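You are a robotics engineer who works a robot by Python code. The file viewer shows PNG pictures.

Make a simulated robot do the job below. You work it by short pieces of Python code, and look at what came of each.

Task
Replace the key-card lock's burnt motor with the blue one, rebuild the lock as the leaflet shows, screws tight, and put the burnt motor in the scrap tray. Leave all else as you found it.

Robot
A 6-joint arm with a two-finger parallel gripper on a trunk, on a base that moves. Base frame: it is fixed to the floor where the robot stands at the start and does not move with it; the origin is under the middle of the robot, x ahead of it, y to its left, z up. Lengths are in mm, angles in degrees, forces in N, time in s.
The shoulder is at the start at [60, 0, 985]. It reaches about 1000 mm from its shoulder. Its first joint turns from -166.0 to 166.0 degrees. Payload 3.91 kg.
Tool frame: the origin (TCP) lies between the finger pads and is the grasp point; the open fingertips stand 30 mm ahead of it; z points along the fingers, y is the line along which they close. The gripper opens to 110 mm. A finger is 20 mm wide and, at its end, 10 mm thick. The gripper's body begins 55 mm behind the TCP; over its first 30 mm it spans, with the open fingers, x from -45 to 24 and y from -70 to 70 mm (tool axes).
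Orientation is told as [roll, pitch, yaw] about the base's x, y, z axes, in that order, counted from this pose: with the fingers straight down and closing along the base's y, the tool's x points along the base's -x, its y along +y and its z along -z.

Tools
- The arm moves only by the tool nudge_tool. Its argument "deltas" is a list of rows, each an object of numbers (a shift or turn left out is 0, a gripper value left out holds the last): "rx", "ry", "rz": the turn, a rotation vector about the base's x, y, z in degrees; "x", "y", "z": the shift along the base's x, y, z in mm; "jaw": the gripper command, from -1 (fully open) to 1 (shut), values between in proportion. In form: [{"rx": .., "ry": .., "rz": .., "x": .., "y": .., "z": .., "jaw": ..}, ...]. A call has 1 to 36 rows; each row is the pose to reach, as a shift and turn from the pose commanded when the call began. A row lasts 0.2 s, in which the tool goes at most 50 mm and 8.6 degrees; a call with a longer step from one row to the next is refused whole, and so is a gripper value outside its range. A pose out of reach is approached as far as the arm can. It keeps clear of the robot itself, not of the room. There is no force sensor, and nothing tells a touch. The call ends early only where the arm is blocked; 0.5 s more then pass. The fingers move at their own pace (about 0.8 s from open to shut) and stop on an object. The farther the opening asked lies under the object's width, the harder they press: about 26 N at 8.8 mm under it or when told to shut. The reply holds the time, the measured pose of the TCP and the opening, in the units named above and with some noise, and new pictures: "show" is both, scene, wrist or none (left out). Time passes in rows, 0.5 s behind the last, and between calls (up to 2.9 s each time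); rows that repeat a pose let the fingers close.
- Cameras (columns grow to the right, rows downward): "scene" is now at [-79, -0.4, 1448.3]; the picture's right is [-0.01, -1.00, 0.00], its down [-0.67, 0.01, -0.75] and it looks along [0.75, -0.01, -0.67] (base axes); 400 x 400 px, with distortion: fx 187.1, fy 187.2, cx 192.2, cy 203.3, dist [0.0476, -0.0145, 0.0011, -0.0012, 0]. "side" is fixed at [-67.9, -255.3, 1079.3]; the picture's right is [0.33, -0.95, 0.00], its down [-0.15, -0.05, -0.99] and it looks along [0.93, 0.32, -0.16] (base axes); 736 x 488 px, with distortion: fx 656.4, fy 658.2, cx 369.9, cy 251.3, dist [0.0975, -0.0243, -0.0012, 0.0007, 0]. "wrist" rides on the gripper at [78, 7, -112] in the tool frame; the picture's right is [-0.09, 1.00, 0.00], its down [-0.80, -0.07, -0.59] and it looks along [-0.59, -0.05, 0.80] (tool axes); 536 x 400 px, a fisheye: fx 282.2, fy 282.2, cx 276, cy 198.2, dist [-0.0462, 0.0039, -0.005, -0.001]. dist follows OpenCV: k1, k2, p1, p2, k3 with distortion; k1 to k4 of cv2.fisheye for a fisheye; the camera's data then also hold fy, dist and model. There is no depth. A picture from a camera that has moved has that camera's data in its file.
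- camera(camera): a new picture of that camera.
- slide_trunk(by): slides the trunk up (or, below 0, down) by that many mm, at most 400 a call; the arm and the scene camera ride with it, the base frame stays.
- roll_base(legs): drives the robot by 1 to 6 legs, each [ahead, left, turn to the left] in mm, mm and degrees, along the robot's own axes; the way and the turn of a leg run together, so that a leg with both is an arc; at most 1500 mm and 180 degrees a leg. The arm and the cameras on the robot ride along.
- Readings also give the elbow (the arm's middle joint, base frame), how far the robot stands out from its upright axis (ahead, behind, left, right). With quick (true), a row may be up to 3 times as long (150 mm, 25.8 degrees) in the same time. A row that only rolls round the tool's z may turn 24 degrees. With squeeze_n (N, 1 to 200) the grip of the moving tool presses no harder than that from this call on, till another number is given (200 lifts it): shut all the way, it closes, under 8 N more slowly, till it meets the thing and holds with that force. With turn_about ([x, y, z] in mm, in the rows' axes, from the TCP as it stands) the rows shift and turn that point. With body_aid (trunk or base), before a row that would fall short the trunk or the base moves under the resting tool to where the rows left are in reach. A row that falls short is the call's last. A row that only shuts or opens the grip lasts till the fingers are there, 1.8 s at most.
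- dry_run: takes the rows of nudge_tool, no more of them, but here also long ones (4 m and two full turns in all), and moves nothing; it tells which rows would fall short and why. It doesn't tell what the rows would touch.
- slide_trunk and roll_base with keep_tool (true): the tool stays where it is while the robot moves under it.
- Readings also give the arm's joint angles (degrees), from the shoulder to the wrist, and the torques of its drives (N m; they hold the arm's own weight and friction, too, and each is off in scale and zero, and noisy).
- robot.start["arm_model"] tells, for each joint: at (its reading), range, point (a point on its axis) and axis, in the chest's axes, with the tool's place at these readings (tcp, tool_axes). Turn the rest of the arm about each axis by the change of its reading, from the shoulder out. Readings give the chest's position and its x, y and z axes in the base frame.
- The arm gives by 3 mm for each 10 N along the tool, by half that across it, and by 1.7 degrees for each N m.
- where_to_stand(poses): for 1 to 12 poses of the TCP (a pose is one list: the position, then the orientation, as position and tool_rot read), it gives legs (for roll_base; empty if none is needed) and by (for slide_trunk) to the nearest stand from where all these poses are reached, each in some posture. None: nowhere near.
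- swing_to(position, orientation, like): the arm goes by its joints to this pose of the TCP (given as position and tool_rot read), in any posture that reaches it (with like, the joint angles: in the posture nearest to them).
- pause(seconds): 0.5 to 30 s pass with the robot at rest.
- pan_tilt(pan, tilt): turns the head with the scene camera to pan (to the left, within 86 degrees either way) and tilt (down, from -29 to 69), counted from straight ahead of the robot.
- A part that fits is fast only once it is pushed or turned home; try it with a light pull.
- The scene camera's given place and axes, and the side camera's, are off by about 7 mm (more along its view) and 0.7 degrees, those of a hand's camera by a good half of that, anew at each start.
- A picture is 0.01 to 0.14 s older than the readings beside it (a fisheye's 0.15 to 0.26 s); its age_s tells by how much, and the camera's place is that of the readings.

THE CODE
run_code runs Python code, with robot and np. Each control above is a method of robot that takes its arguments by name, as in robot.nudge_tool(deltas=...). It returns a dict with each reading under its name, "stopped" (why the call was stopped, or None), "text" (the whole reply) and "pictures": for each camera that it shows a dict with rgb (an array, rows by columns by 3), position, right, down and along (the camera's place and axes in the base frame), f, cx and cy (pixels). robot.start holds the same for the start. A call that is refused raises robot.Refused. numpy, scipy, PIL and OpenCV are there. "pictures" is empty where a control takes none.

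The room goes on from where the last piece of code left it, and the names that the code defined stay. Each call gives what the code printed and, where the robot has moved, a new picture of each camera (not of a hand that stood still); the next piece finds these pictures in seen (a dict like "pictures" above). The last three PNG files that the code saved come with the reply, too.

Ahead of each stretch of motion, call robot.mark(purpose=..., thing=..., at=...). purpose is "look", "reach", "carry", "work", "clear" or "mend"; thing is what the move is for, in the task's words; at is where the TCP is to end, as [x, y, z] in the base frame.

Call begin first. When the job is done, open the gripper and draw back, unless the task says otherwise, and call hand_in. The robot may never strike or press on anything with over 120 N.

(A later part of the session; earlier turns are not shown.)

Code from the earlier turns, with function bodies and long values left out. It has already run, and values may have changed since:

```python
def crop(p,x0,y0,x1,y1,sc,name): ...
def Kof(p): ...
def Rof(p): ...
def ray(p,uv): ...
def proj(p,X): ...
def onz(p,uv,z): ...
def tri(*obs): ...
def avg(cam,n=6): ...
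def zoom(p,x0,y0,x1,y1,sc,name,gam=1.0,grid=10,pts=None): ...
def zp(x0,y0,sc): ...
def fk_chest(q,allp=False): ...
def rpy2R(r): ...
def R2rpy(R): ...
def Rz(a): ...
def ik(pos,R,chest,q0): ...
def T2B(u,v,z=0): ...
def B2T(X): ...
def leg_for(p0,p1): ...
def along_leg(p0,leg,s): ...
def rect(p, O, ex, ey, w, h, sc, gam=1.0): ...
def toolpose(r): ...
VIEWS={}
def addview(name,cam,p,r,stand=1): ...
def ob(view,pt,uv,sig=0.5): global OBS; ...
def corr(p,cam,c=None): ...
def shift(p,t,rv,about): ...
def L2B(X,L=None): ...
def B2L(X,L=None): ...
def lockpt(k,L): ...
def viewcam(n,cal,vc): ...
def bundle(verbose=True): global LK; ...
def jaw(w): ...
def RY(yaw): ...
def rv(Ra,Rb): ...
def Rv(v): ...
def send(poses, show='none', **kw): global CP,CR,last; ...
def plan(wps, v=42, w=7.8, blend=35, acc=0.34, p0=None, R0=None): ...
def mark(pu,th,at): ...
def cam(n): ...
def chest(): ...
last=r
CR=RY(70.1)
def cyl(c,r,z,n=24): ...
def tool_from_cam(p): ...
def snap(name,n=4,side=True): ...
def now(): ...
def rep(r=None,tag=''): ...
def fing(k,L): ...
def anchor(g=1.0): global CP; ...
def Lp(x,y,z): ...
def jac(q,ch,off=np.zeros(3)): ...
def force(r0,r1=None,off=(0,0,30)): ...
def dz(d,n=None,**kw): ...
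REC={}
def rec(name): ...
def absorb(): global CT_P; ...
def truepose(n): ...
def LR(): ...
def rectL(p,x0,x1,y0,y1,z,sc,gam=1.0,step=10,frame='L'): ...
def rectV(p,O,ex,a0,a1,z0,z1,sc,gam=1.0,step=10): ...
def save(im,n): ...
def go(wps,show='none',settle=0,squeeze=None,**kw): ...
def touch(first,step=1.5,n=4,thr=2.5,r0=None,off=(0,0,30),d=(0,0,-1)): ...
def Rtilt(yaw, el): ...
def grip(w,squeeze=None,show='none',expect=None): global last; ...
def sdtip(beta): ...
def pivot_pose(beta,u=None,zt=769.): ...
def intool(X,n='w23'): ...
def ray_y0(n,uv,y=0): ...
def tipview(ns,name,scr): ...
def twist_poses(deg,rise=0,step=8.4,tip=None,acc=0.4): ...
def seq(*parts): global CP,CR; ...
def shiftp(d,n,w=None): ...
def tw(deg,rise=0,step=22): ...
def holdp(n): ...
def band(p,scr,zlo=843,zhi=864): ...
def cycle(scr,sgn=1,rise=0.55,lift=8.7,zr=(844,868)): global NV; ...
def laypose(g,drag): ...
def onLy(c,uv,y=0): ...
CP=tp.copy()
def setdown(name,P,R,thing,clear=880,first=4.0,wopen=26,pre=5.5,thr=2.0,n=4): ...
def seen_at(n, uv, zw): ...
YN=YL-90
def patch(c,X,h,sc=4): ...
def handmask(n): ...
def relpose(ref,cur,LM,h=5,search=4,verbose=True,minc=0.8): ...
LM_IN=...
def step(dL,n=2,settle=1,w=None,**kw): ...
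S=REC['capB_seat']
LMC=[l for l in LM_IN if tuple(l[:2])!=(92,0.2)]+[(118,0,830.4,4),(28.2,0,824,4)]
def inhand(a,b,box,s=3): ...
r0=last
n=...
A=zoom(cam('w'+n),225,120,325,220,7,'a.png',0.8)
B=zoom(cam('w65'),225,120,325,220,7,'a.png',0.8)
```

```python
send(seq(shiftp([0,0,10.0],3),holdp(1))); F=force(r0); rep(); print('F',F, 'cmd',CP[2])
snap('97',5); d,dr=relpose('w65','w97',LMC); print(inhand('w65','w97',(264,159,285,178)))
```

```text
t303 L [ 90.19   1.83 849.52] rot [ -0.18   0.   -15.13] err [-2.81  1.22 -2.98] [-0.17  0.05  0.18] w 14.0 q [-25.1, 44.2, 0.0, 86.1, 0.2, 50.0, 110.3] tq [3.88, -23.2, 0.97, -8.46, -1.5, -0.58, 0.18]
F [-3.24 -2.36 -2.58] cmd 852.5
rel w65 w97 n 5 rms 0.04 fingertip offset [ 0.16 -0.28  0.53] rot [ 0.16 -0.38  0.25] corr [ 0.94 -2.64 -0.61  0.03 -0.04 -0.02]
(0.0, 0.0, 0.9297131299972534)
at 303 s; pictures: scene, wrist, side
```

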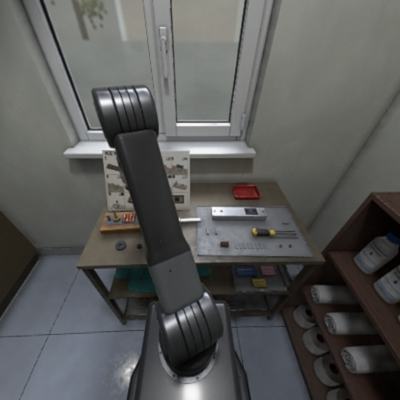

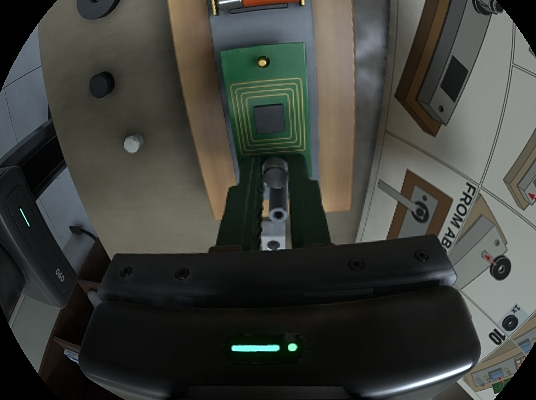

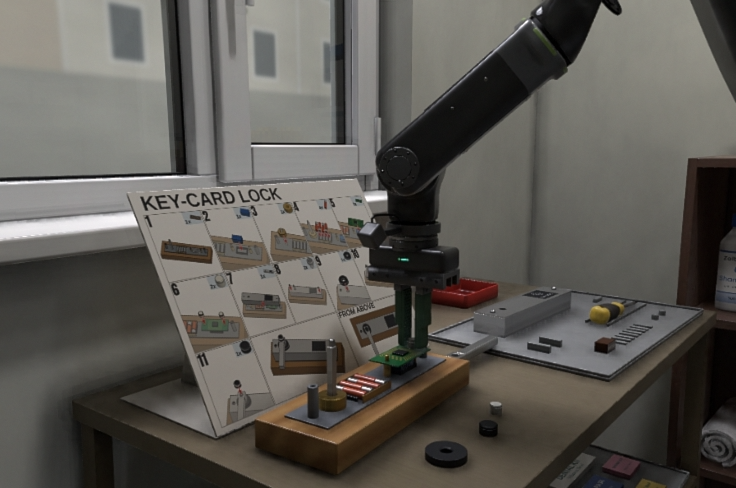

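```python
zoom(cam('w97'),110,120,160,170,12,'a.png',1.0,grid=5)
g=cam('w97')['rgb'].astype(float).mean(2)
for n in ('w97','w65','w89'):
    print(n, proj(cam(n),Lp(84,-120,771.5)))
A=zoom(cam('w97'),110,120,160,170,12,'a.png',1.0,grid=5,pts=proj(cam('w97'),Lp(84,-120,771.5)))
B=zoom(cam('w89'),150,15,200,65,12,'a.png',1.0,grid=5,pts=proj(cam('w89'),Lp(84,-120,771.5)))
save(np.hstack([A,B]),'a.png')
```

```text
w97 [129.18 148.03]
w65 [130.49 147.52]
w89 [170.79  36.96]
at 303 s; pictures: a.png
```

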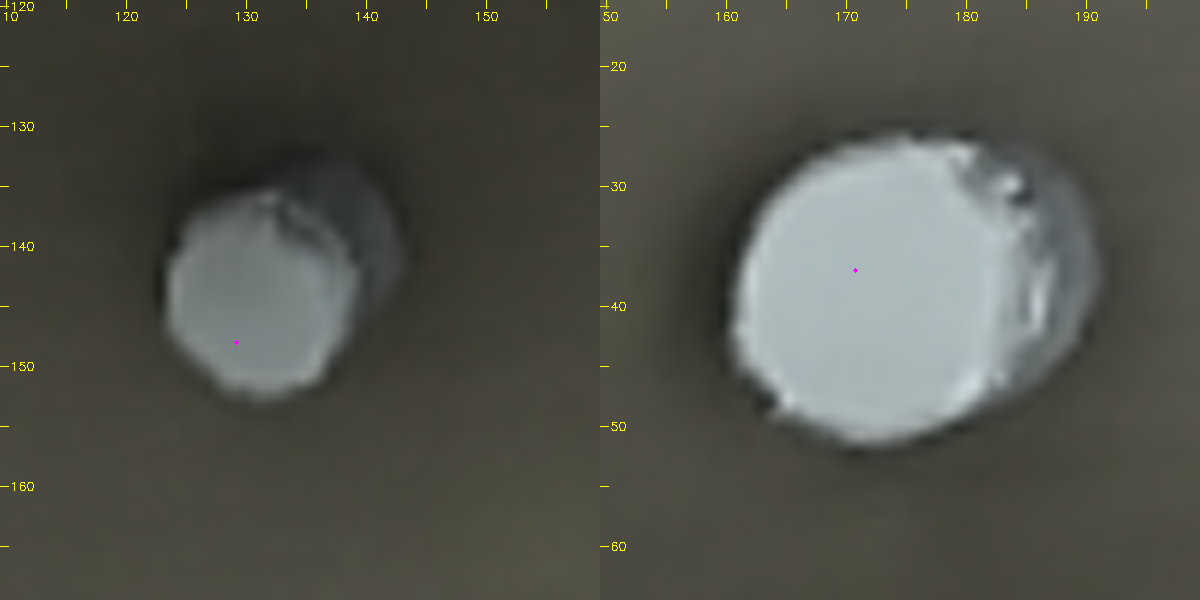

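```python
print(B2L(onz(cam('w97'),(130.8,144.2),771.5)),B2L(onz(cam('w89'),(172,38.8),771.5)))
mark('clear','white push cap',CP+[0,0,22])
send([(CP+[0,0,-2],CR,25)]); grip(25)
P=Lp(84,-119.5,806)
mark('reach','white push cap',P)
go([(CP+[0,0,22],CR,None,20),(Lp(86,-95,868),RY(YN),None,40),(Lp(84,-119.5,835),RY(YN),None,35),(P,RY(YN),None,18)],blend=18,settle=2)
snap('98',5)
zoom(cam('w98'),225,120,325,220,7,'a.png',0.8)
```

```text
[  80.84 -117.13  771.5 ] [  85.23 -119.48  771.5 ]
 t304 L [ 92.01   0.52 851.21] rot [  0.16  -0.1  -15.24] err [-1.4  -0.53  0.71] [ 0.13 -0.14  0.07] w 25.2 q [-25.2, 44.1, 0.0, 86.3, -0.1, 49.5, 110.6] tq [1.2, -21.6, 1.25, -6.31, -0.74, -0.18, 0.24]
 t306 L [  85.3  -120.03  804.78] rot [  0.16  -0.07 -15.17] err [ 1.11 -0.85 -1.22] [ 0.14 -0.11  0.15] w 25.2 q [-32.5, 40.6, 0.0, 107.5, -0.2, 31.8, 118.0] tq [1.86, -17.19, 1.29, -4.28, -0.46, -0.16, 0.26]
at 306 s; pictures: scene, wrist, side, a.png
```

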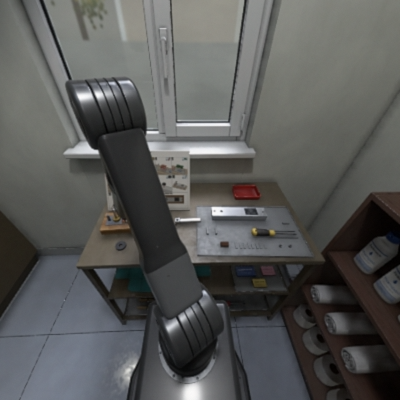

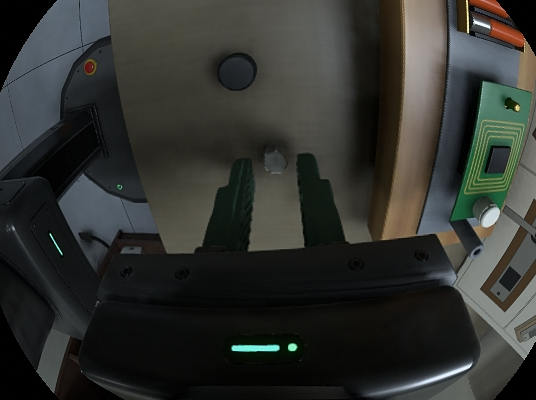

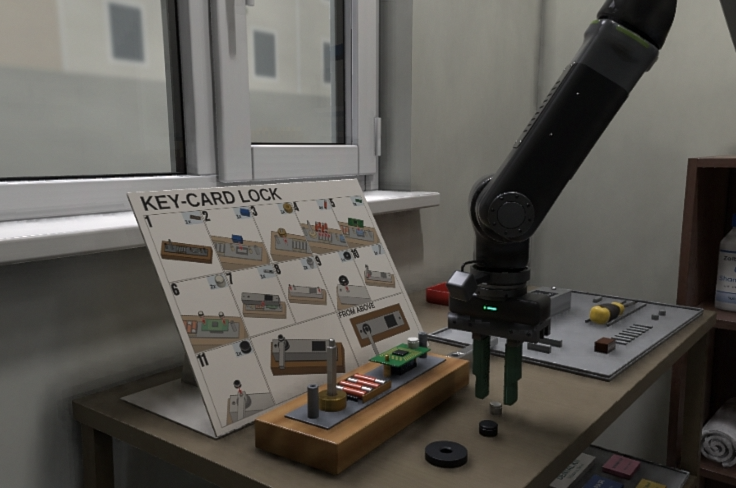

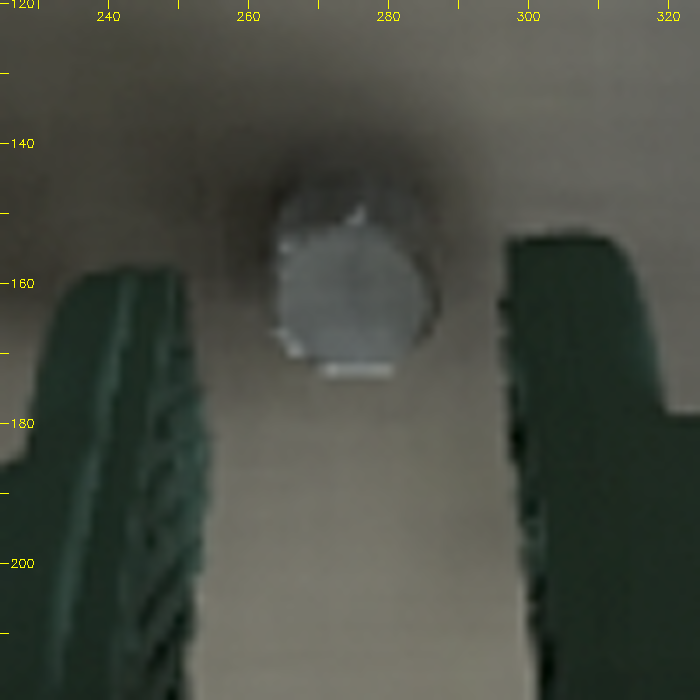

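```python
o=seen_at('w98',(275,162.3),771.5); print(o)
P=CP+LR()@[o[0]-0.25,o[1],0]; P[2]=792
mark('reach','white push cap',P)
go([(np.r_[P[:2],800],CR,None,10),(P,CR,None,6)],blend=3,settle=1)
grip(0,200,expect=14); rec('capA_pick')
if abs(last['width']-14)<1.5:
    S=REC['capA_seat']
    mark('carry','white push cap',S['CP'])
    go([(CP+[0,0,12],CR,None,12),(Lp(82,-115,872),CR,None,30),(S['CP']+[0,0,24],S['CR'],None,35),(S['CP']+[0,0,10.5],S['CR'],None,12)],blend=16,settle=2)
    snap('99',6)
    A=zoom(cam('w99'),225,120,325,220,7,'a.png',0.8); B=zoom(cam('w62'),225,120,325,220,7,'a.png',0.8); save(np.hstack([A,B]),'a.png')
    LMA=[l for l in LM_IN if tuple(l[:2]) not in((92,0.2),(28.2,0))]+[(118,0,830.4,4),(-85,0,872,4),(-118,0,830.4,5)]
    d,dr=relpose('w62','w99',LMA); print(inhand('w62','w99',(264,159,285,178),5), inhand('w65','w99',(264,159,285,178),5))
```

```text
[-3.21  0.49  0.  ]
 t308 L [  81.6  -119.66  791.91] rot [  0.12  -0.09 -15.14] err [ 0.85 -0.91 -0.09] [ 0.09 -0.12  0.18] w 25.2 q [-32.8, 42.7, 0.0, 107.4, -0.2, 29.9, 118.3] tq [1.81, -17.87, 0.94, -3.55, -0.46, -0.13, 0.24]
 t308 L [  79.82 -119.96  793.  ] rot [  0.01  -0.14 -15.22] err [-0.94 -0.73  1.  ] [-0.03 -0.14  0.1 ] w 14.4 q [-33.0, 42.6, 0.0, 107.3, -0.2, 30.0, 118.5] tq [1.96, -18.17, 0.98, -3.88, -0.44, -0.1, 0.2]
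 t311 L [ 27.94  -1.2  858.04] rot [  0.    -0.1  -15.19] err [-1.56 -1.07 -1.96] [-0.02 -0.1   0.13] w 14.4 q [-31.8, 44.8, 0.0, 82.8, -0.2, 52.3, 117.2] tq [1.88, -22.17, 1.07, -6.69, -0.73, -0.06, 0.11]
rel w62 w99 n 10 rms 0.20 fingertip offset [0.26 0.5  9.34] rot [ 0.01 -0.11  0.25] corr [ 1.74  1.79  1.63  0.17 -0.1  -0.07]
(0.75, 4.0, 0.5093629956245422) (0.375, 4.125, 0.6959316730499268)
at 311 s; pictures: scene, wrist, side, a.png
```

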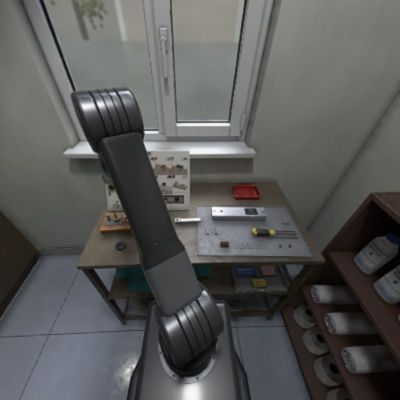

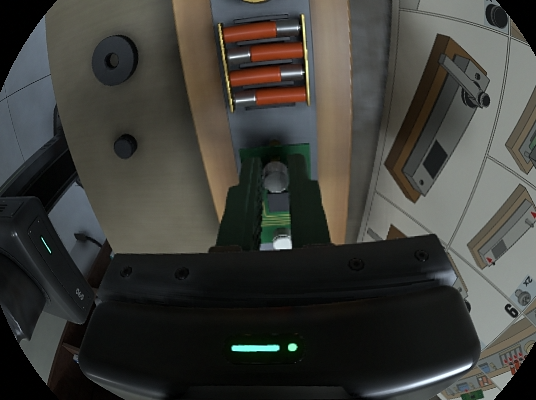

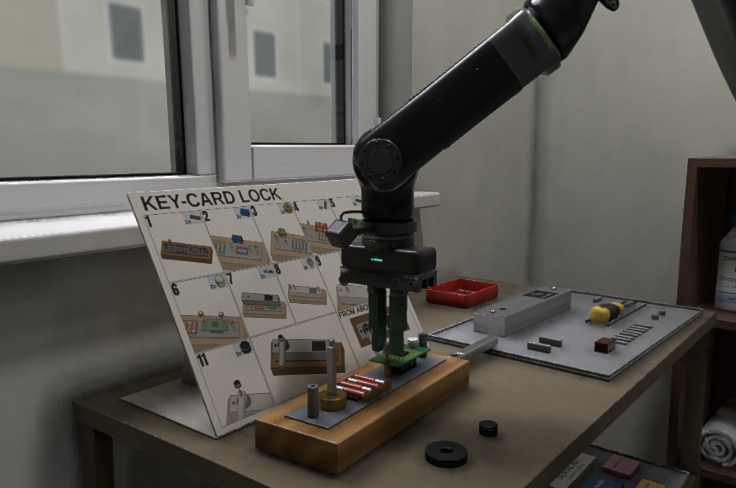

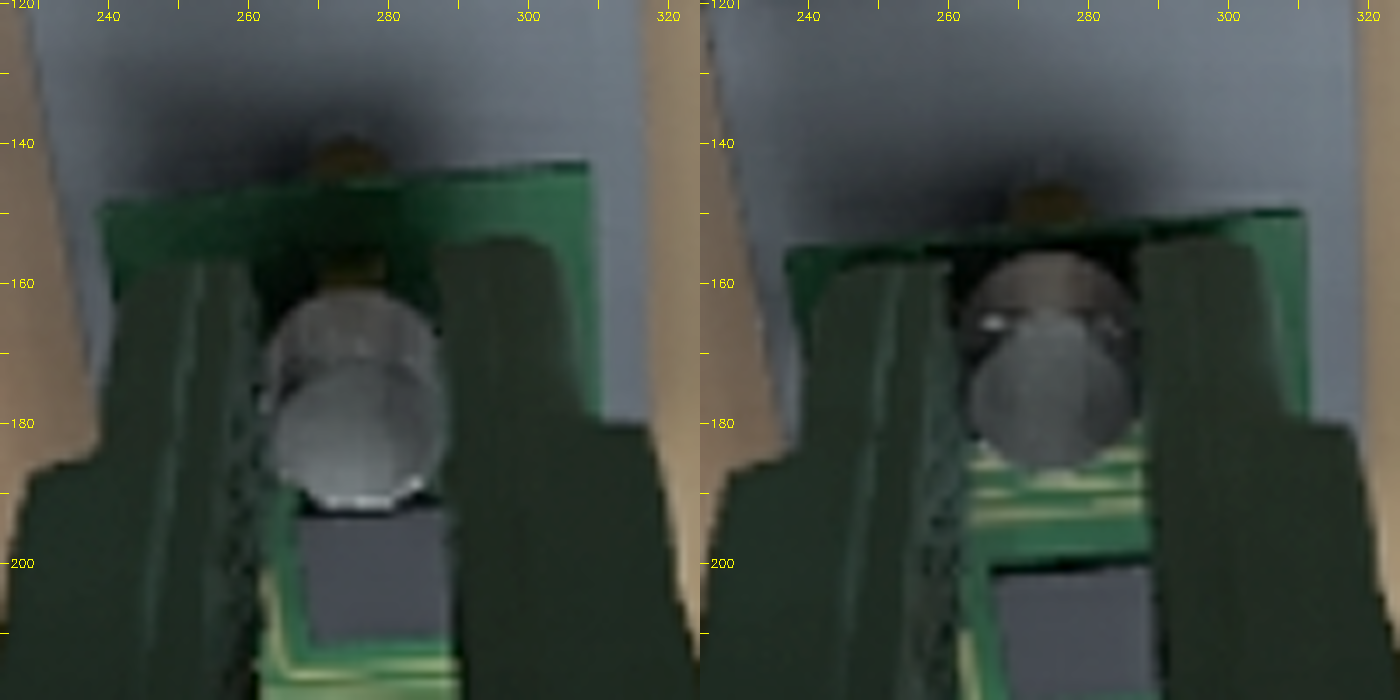

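```python
def toolpt(n,uv,zt):
    c=cam(n); p,R=truepose(n); X=onz(c,uv,p[2]-zt); return R.T@(X-p)
def edges(n,u0=272,u1=279,v0=150,v1=198):
    g=cam(n)['rgb'].astype(float)[v0:v1,u0:u1].mean(1); return np.c_[np.arange(v0,v1),g].round().astype(int)
print(np.c_[edges('w62'),edges('w99')[:,1:],edges('w91')[:,1:]])
for uv in ((275,171.3),(275,176.6)): print(toolpt('w99',uv,26.5))
```

```text
[[150  19  18   8   4  14   6  16  33  24]
 [151  18  20  10   4  13   6  16  31  24]
 [152  16  23  14   4  13   6  14  28  21]
 [153   8  15   9   4  12   6  14  27  21]
 [154   1   6   3   3  11   5  12  24  19]
 [155   2   4   2   2   7   2  11  21  16]
 [156  39  38  35   3   8   2  18  27  22]
 [157  55  53  49   6   9   2  31  38  32]
 [158  59  57  52   9  13   3  41  46  39]
 [159  56  54  49  14  16   6  41  45  38]
 [160  56  54  50  15  16   6  42  46  38]
 [161  57  55  51  32  32  25  43  47  38]
 [162  57  55  51  48  47  43  44  47  39]
 [163  55  54  51  49  49  46  44  48  40]
 [164  55  55  53  49  49  47  38  42  37]
 [165  62  64  62  50  50  48  47  51  47]
 [166  68  72  71  51  52  49  50  53  49]
 [167  69  74  74  52  54  52  26  30  27]
 [168  63  68  69  56  57  56  35  38  36]
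 [169  61  66  67  58  59  59  40  43  42]
 [170  61  66  66  56  58  58  42  46  45]
 [171  58  63  63  46  49  49  41  44  44]
 [172  57  62  62  47  51  51  41  45  45]
 [173  56  61  61  50  55  55  40  44  43]
 [174  55  60  60  53  57  58  39  43  42]
 [175  54  59  59  53  57  58  38  42  41]
 [176  53  58  58  54  59  59  36  40  39]
 [177  51  56  56  55  60  60  35  39  38]
 [178  51  56  56  57  62  62  35  39  38]
 [179  51  56  56  58  64  64  37  41  40]
 [180  51  56  56  62  68  68  39  43  42]
 [181  52  56  57  66  72  72  41  45  44]
 [182  52  57  57  68  74  75  43  47  46]
 [183  51  56  56  71  78  79  46  50  50]
 [184  52  57  57  75  81  83  48  52  52]
 [185  52  58  57  78  85  87  50  54  54]
 [186  49  59  55  83  90  92  52  57  57]
 [187  74  88  75  88  95  97  63  67  68]
 [188  96 112  88  90  97  99  42  46  48]
 [189  93 115  86  91  99 101  21  24  27]
 [190  41  74  46  94 102 104  23  26  29]
 [191  37  74  47 123 130 132  24  27  29]
 [192  61  91  63  75  81  84  24  27  30]
 [193  81 108  79  11  16  19  25  28  30]
 [194  45  78  51  48  53  57  26  29  32]
 [195  35  75  51  50  55  60  25  28  31]
 [196  33  76  52  50  55  60  25  28  31]
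 [197  34  77  54  50  55  60  24  27  30]]
[ 1.02  0.33 26.5 ]
[-2.56  0.   26.5 ]
at 311 s; pictures: none, as the robot has not moved
```

```python
mark('work','white push cap',REC['capA_seat']['CP']+LR()@[-3.3,0,0])
r0=last
send(seq(shiftp(LR()@[-3.4,-0.5,-0.8],1),holdp(1))); rep(); print('F',force(r0))
snap('100',5); d,dr=relpose('w62','w100',LMA,search=5)
A=zoom(cam('w100'),225,120,325,220,7,'a.png',0.8)
```

```text
t312 L [ 24.93  -0.55 857.86] rot [  0.11  -0.13 -15.23] err [-0.88 -0.06 -1.34] [ 0.07 -0.15  0.08] w 14.4 q [-32.1, 45.0, 0.0, 82.6, -0.2, 52.3, 117.5] tq [2.06, -21.71, 0.79, -7.18, -0.65, -0.04, 0.17]
F [ 0.01 -0.41  0.66]
rel w62 w100 n 10 rms 0.25 fingertip offset [-2.85 -0.71  8.39] rot [ 0.04 -0.14  0.24] corr [ 1.13 -0.    0.87  0.1  -0.09 -0.04]
at 312 s; pictures: scene, wrist, side, a.png
```

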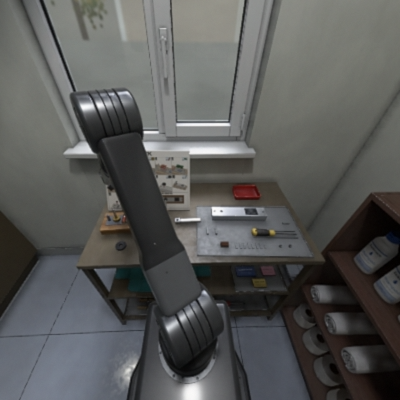

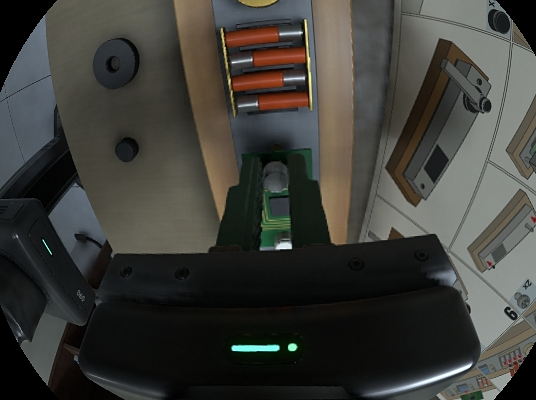

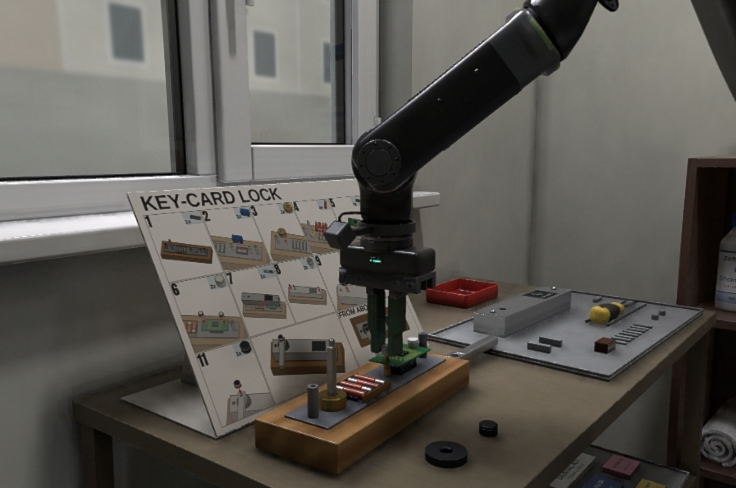

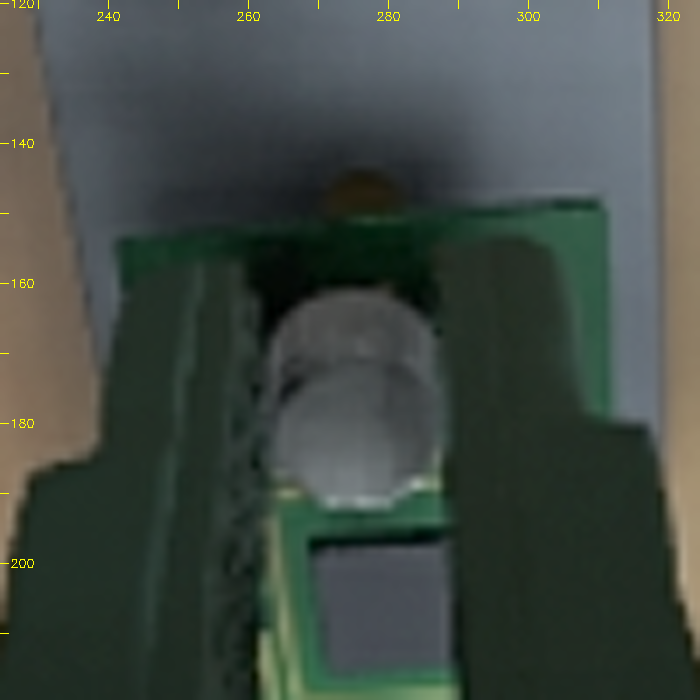

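```python
send(seq(shiftp(LR()@[-0.4,0.5,-1.2],1),shiftp([0,0,-5.5],2),holdp(1))); rep(); print('F',force(r0))
snap('101',5); d,dr=relpose('w62','w101',LMA,search=5); print(inhand('w100','w101',(264,163,285,183)))
```

```text
t313 L [ 25.52   0.6  851.86] rot [  0.    -0.19 -15.25] err [ 0.24  0.3  -0.64] [-0.05 -0.19  0.06] w 14.4 q [-32.1, 45.7, 0.0, 82.6, -0.2, 51.7, 117.5] tq [1.54, -21.34, 0.77, -6.55, -0.74, -0.18, 0.25]
F [ 0.27 -0.53  1.66]
rel w62 w101 n 10 rms 0.17 fingertip offset [-4.1   0.72  3.93] rot [-0.05 -0.16  0.24] corr [-0.55  0.81  2.4   0.13 -0.04 -0.02]
(0.0, -0.125, 0.9146199822425842)
at 313 s; pictures: scene, wrist, side
```

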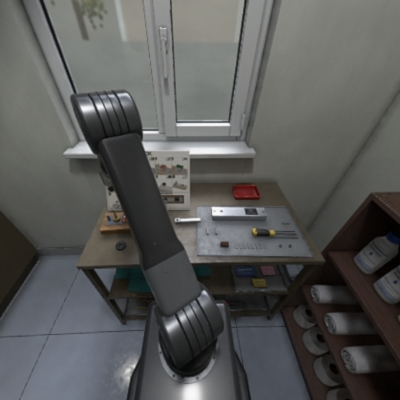

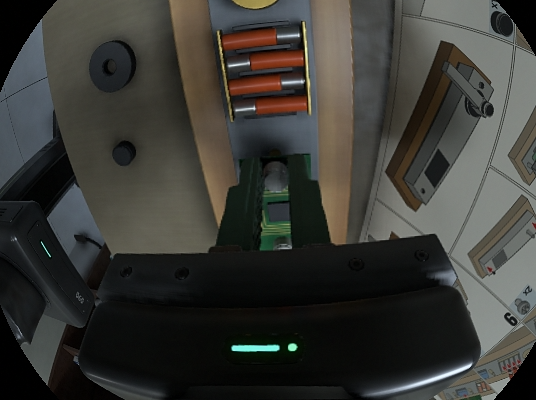

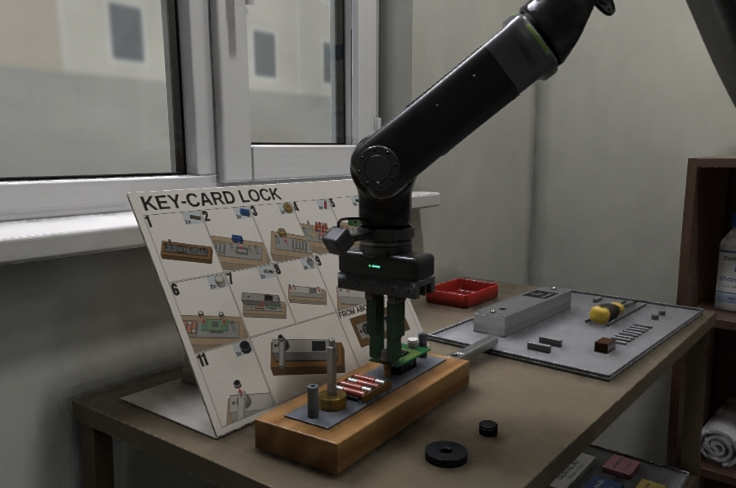

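```python
send(seq(shiftp(LR()@[0.5,-0.4,-5.0],2),holdp(1))); F=force(r0); rep(); print('F',F)
snap('102',5); d,dr=relpose('w62','w102',LMA,search=5)
if d[2]<1.6:
    send(seq(shiftp([0,0,-5.2],2),holdp(1))); F=force(r0); rep(); print('F',F)
    snap('103',5); d,dr=relpose('w62','w103',LMA,search=5); print(inhand('w100','w103',(264,163,285,183)))
    send(seq(shiftp([0,0,10.0],3),holdp(1))); F=force(r0); rep(); print('F',F,'cmd',CP[2])
    snap('104',5); d,dr=relpose('w62','w104',LMA,search=5); print(inhand('w100','w104',(264,163,285,183)))
    A=zoom(cam('w104'),225,120,325,220,7,'a.png',0.8); B=zoom(cam('w62'),225,120,325,220,7,'a.png',0.8); save(np.hstack([A,B]),'a.png')
```

```text
t313 L [ 25.55   0.37 849.93] rot [  0.1    0.05 -15.11] err [-0.17  0.59  2.43] [0.11 0.02 0.2 ] w 14.4 q [-32.0, 45.9, 0.0, 82.7, 0.0, 51.2, 117.3] tq [3.11, -19.2, 0.89, -4.68, -0.7, 0.16, 0.18]
F [-2.13  0.66  5.48]
rel w62 w102 n 10 rms 0.25 fingertip offset [-3.81  0.57  0.11] rot [-0.03  0.    0.28] corr [-0.21  0.79  0.52  0.03 -0.09 -0.11]
 t314 L [ 24.82   0.93 849.25] rot [  0.4   -0.07 -15.17] err [-0.73  1.32  6.95] [ 0.37 -0.17  0.14] w 14.4 q [-32.1, 46.1, 0.0, 82.6, -0.3, 51.1, 117.5] tq [1.63, -11.47, 0.69, -1.86, 0.08, -0.43, 0.25]
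F [-0.02 -1.47 20.88]
rel w62 w103 n 10 rms 0.20 fingertip offset [-3.86  0.51  0.31] rot [ 0.2  -0.09  0.28] corr [ 0.21 -0.1   1.4  -0.03 -0.05 -0.05]
(0.0, -0.25, 0.8712416291236877)
 t315 L [ 24.75  -0.08 850.91] rot [  0.07  -0.02 -15.3 ] err [-1.06  0.36 -1.39] [ 0.06 -0.03  0.01] w 14.4 q [-32.0, 45.8, 0.0, 82.8, 0.0, 51.4, 117.3] tq [3.08, -23.7, 0.6, -6.49, -1.39, 0.3, 0.23]
F [-2.79  1.13 -3.38] cmd 852.3
rel w62 w104 n 10 rms 0.17 fingertip offset [-3.99  0.34  0.71] rot [ 0.02 -0.02  0.24] corr [ 0.43  0.82  0.13  0.11 -0.08  0.04]
(-0.125, -0.125, 0.8664743900299072)
at 315 s; pictures: scene, wrist, side, a.png
```

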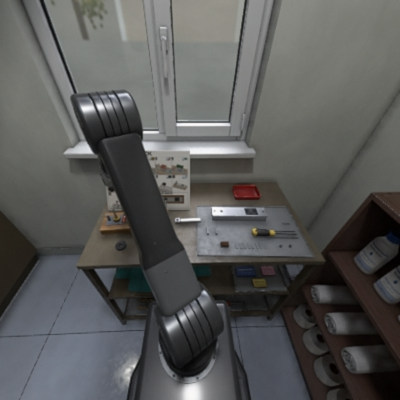

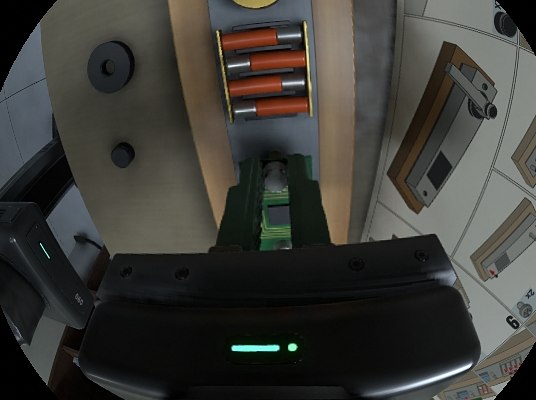

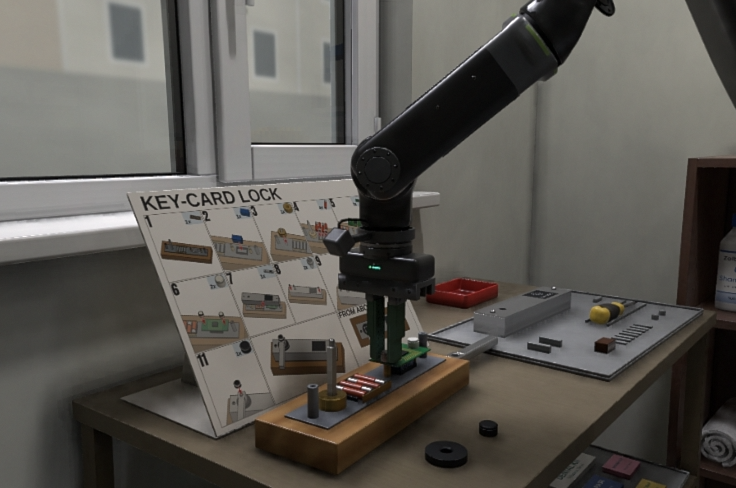

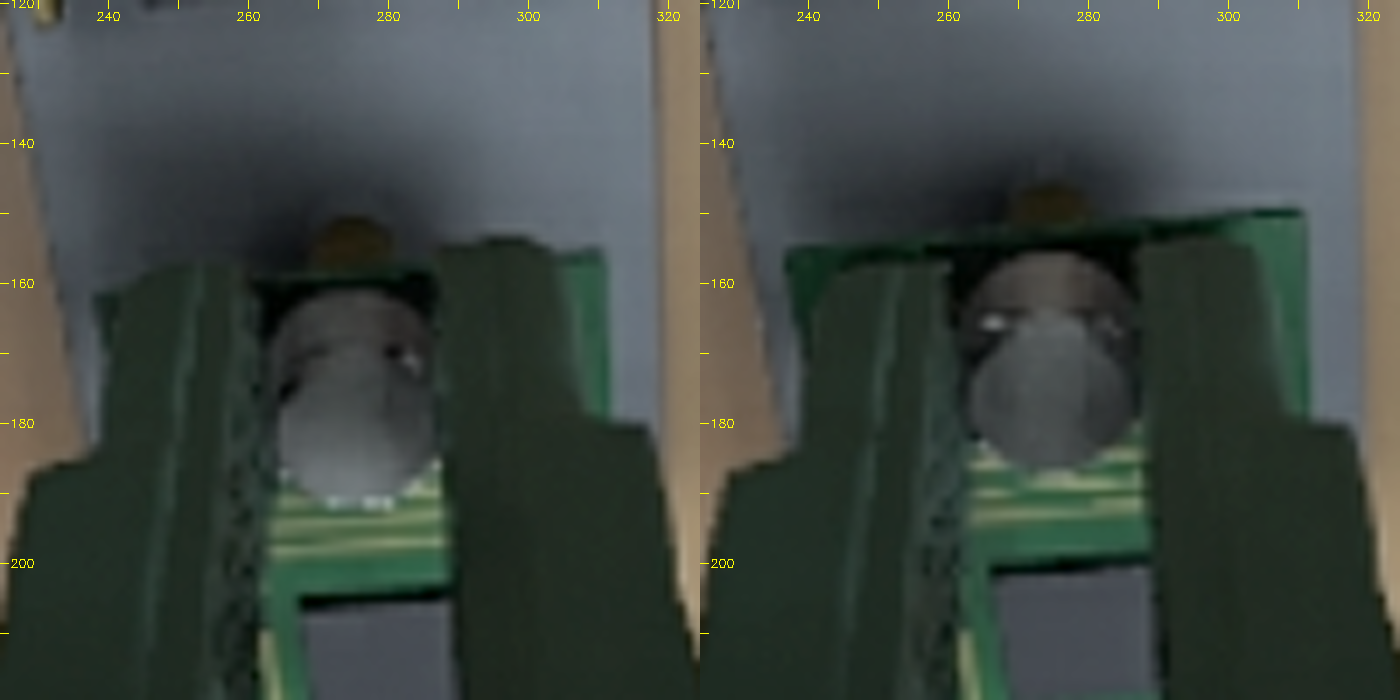

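```python
mark('clear','white push cap',CP+[0,0,25])
send([(CP+[0,0,-2],CR,25)]); grip(25)
Dn=REC['cover_down']; P=Dn['CP'].copy(); P[2]=803.8
mark('reach','cover',P)
go([(CP+[0,0,32],CR,None,22),(Lp(250,2,890),CR,60,48),(np.r_[P[:2],872],Dn['CR'],74,45),(P+[0,0,36],Dn['CR'],74,18)],blend=22,settle=2)
snap('105',5)
print([k for k in VIEWS if 'cover' in k or k in('w56','w57','w58','w59','w60')])
save(np.hstack([cam('w105')['rgb'],cam('w56')['rgb']]),'a.png')
```

```text
t316 L [ 24.92  -0.19 850.94] rot [  0.04   0.04 -15.16] err [-0.92  0.21  0.64] [0.05 0.03 0.15] w 24.9 q [-32.0, 45.8, 0.0, 82.8, 0.0, 51.3, 117.3] tq [1.82, -21.38, 0.96, -7.1, -0.75, -0.08, 0.14]
 t320 L [482.11   3.21 839.  ] rot [ -0.17   0.31 -21.4 ] err [-0.93  0.17 -0.8 ] [-0.04  0.35  0.  ] w 74.3 q [17.5, 50.6, 0.0, 74.9, 0.2, 54.7, 73.8] tq [1.85, -23.98, 1.23, -6.74, -0.79, -0.08, 0.26]
['w56', 'w57', 'w58', 'w59', 'w60']
at 320 s; pictures: scene, wrist, side, a.png
```

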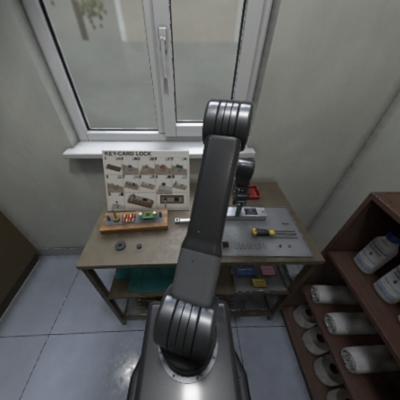

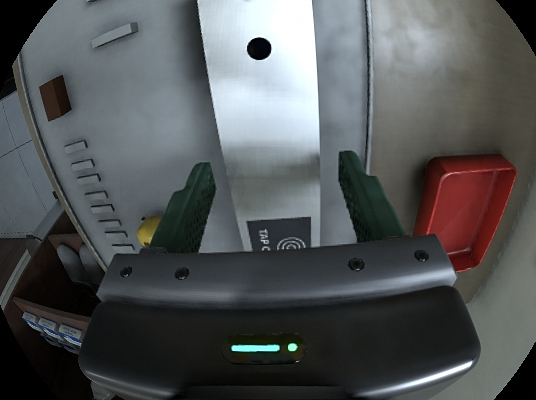

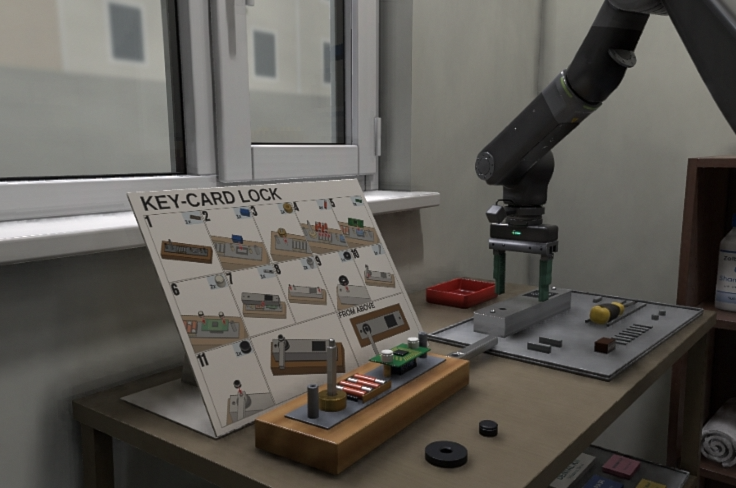

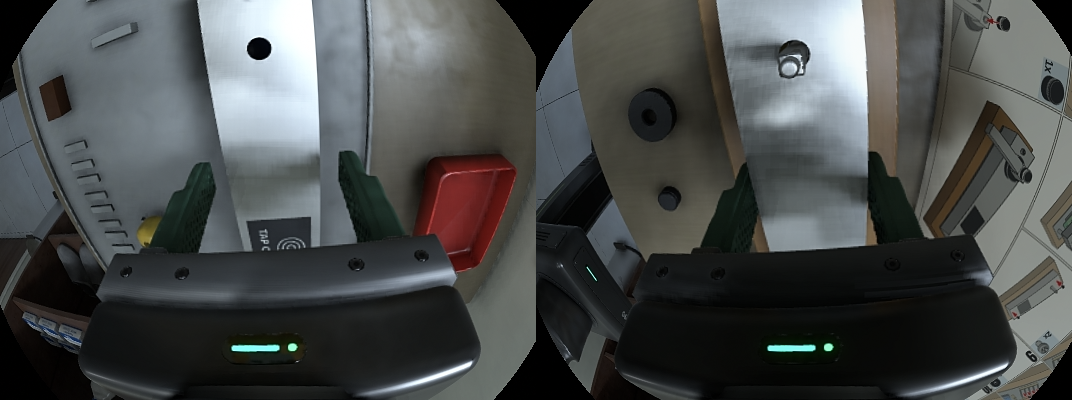

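```python
zoom(cam('s105'),460,270,590,350,8,'a.png',0.9)
print(seen_at('w105',(258.7,48.3),800.8))
save(np.hstack([cam('w57')['rgb'],cam('w58')['rgb']]),'b.png')
save(np.hstack([cam('w59')['rgb'],cam('w60')['rgb']]),'c.png')
for n in ('w57','w58','w59','w60'): print(n,B2L(truepose(n)[0]))
```

```text
[-70.32   5.62   0.  ]
w57 [-14.    -1.75 846.77]
w58 [482.91   3.89 817.01]
w59 [483.21   1.74 805.25]
w60 [483.52   1.54 803.97]
at 320 s; pictures: a.png, b.png, c.png
```

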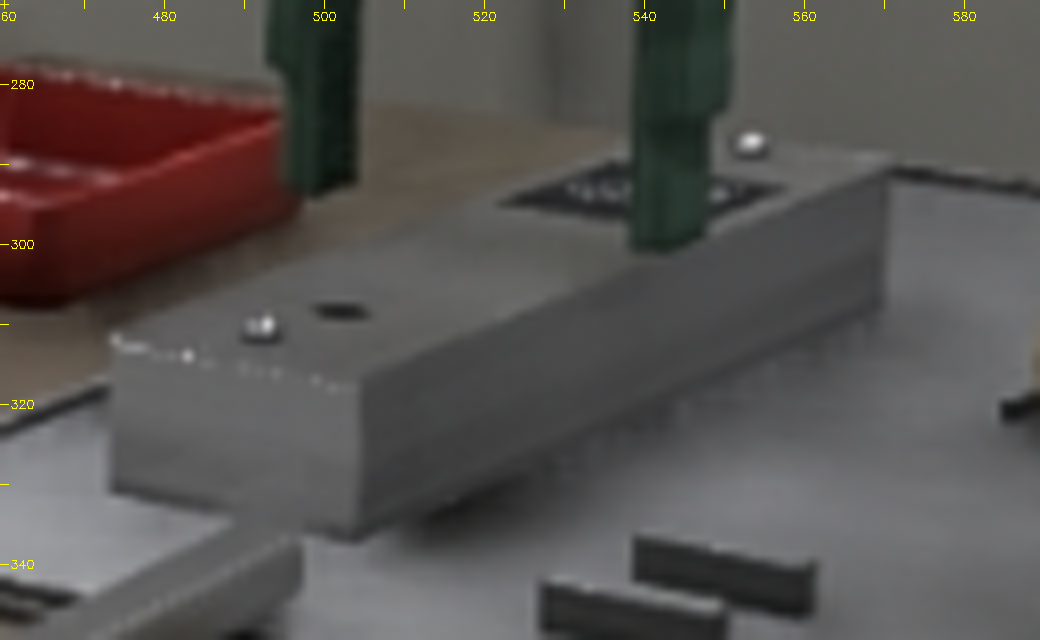

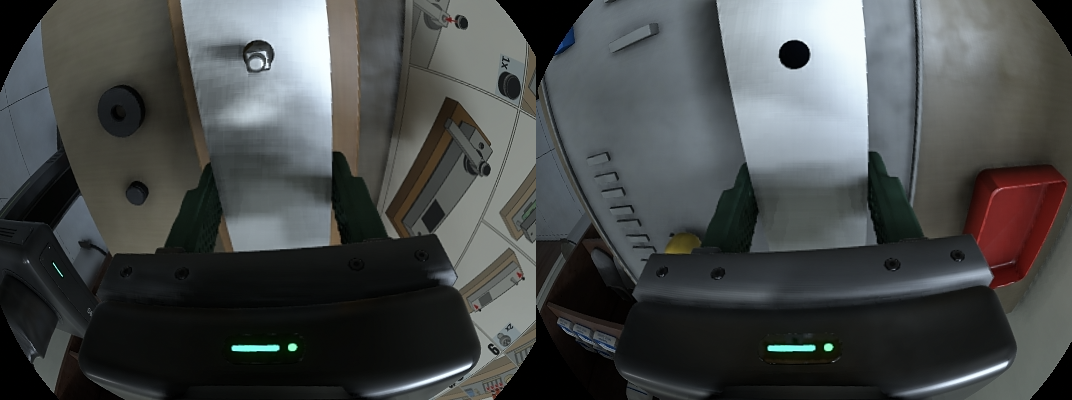

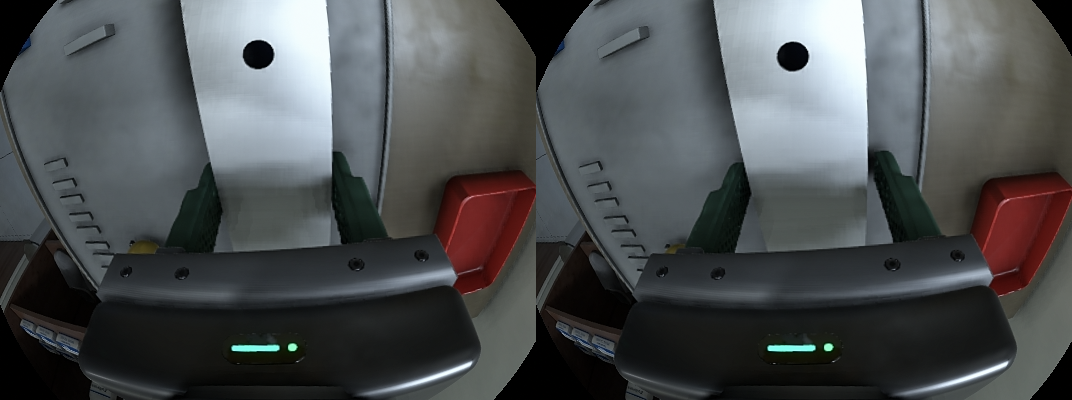

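```python
P=Dn['CP']+LR()@[0,-0.8,0]; P[2]=804.5
mark('reach','cover',P)
go([(P+[0,0,12],Dn['CR'],74,16),(P,Dn['CR'],74,8)],blend=4,settle=1)
r_open=last
grip(0,200,expect=58.7); rec('cover_pick')
if abs(last['width']-58.7)<1.5:
    mark('carry','cover',REC['cover_seat']['CP'])
    go([(CP+[0,0,22],CR,None,9)],settle=2)
    snap('106',6); print('F',force(r_open))
    A=zoom(cam('w106'),170,0,350,260,4,'a.png',1.0); B=zoom(cam('w58'),170,0,350,260,4,'a.png',1.0); save(np.hstack([A,B]),'a.png')
    zoom(cam('s106'),460,255,590,345,8,'b.png',0.9)
```

```text
t322 L [482.28   2.52 804.7 ] rot [ -0.16   0.31 -21.42] err [-0.74  0.23  0.2 ] [-0.04  0.35 -0.02] w 74.3 q [17.6, 54.0, 0.0, 75.4, 0.2, 50.8, 73.7] tq [1.89, -24.34, 1.4, -6.55, -0.69, -0.12, 0.16]
 t323 L [482.71   3.   804.93] rot [  0.02  -0.25 -21.41] err [-0.19  0.58  0.43] [-0.07 -0.24 -0.01] w 58.8 q [17.4, 53.8, 0.0, 75.8, -0.3, 50.3, 74.2] tq [1.81, -24.63, 0.93, -6.67, -1.0, -0.4, 0.28]
 t325 L [483.21   3.71 828.09] rot [  0.13   0.21 -21.38] err [0.47 1.13 1.59] [0.2  0.15 0.02] w 58.8 q [17.6, 51.7, 0.0, 75.4, 0.1, 52.8, 73.8] tq [1.61, -24.86, 1.12, -7.62, -0.97, -0.15, 0.2]
F [-0.58 -0.48 -1.17]
at 325 s; pictures: scene, wrist, side, a.png, b.png
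```

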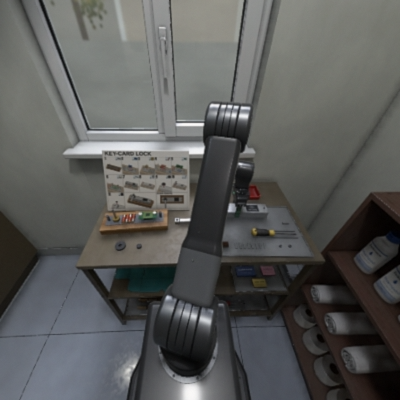

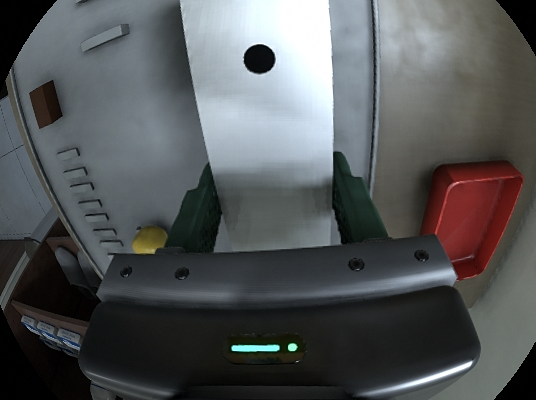

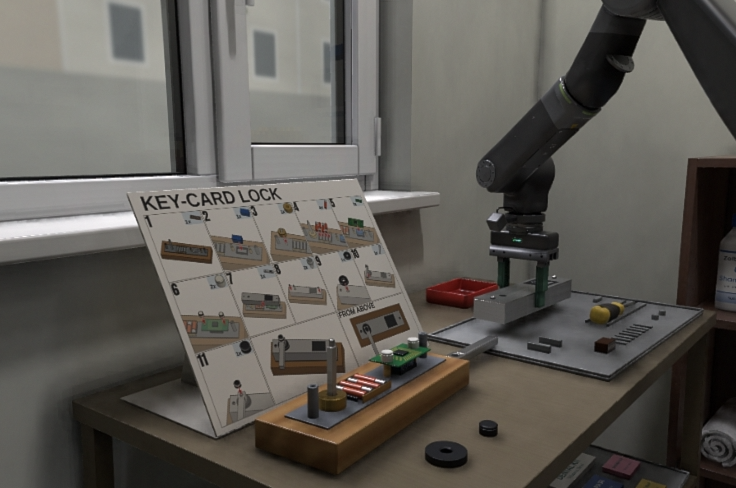

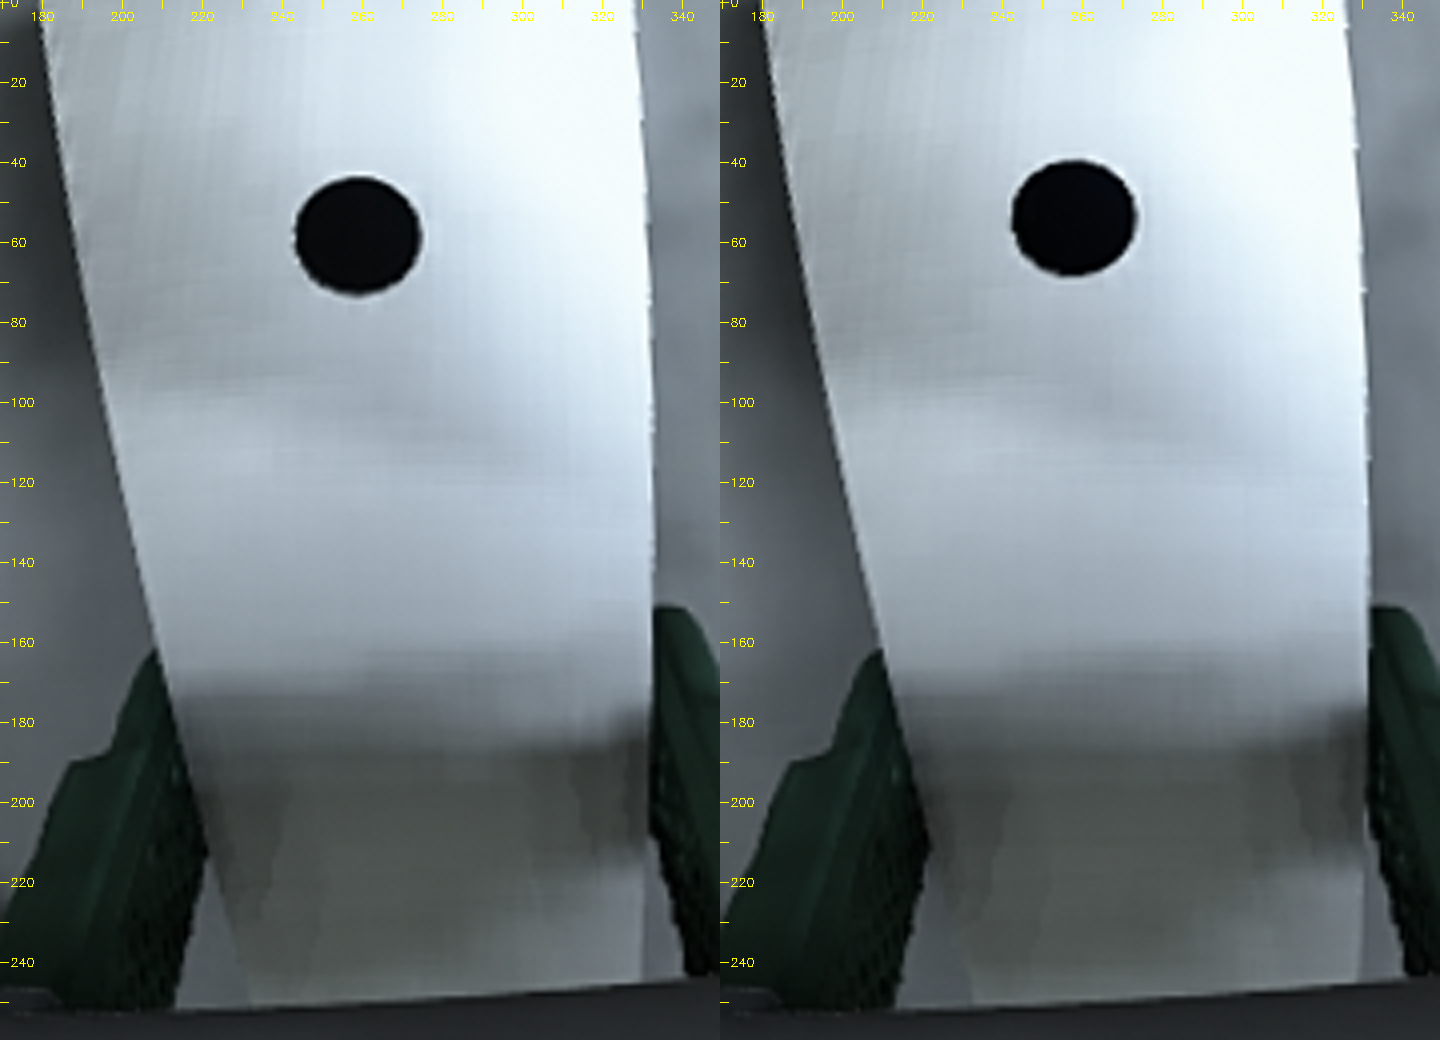

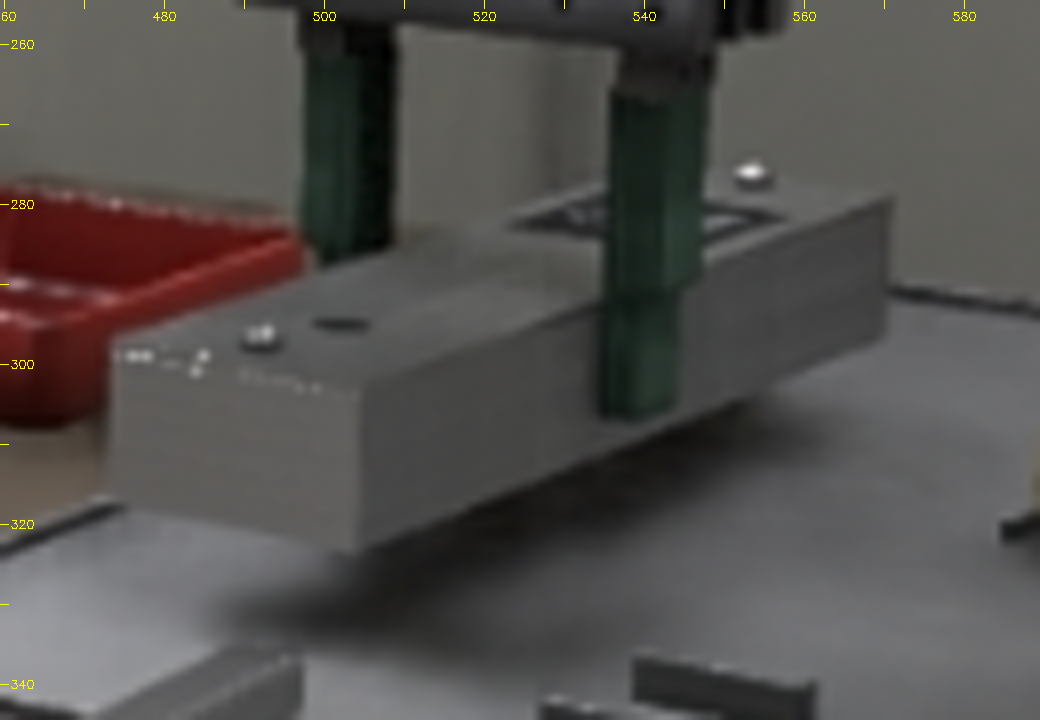

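```python
S=REC['cover_seat']
Pc=S['CP']+LR()@[-2.0,0.6,0]
mark('carry','cover',Pc)
go([(Lp(478,3,875),CR,None,20),(Lp(330,2,930),RY(-19),None,34),(Pc+[0,0,95],S['CR'],None,34),(Pc+[0,0,46],S['CR'],None,13)],blend=22,settle=2)
snap('107',8)
zoom(cam('w107'),130,0,400,260,4,'a.png',1.0)
zoom(cam('s107'),270,290,470,450,6,'b.png',0.8)
```

```text
t331 L [-17.83  -0.64 883.45] rot [ -0.29  -0.15 -15.65] err [-1.09 -0.93 -0.05] [-0.32 -0.07 -0.21] w 58.8 q [-36.0, 44.4, 0.0, 78.3, 0.1, 57.5, 121.7] tq [1.77, -23.49, 1.26, -8.56, -1.03, 0.04, 0.22]
at 331 s; pictures: scene, wrist, side, a.png, b.png
```

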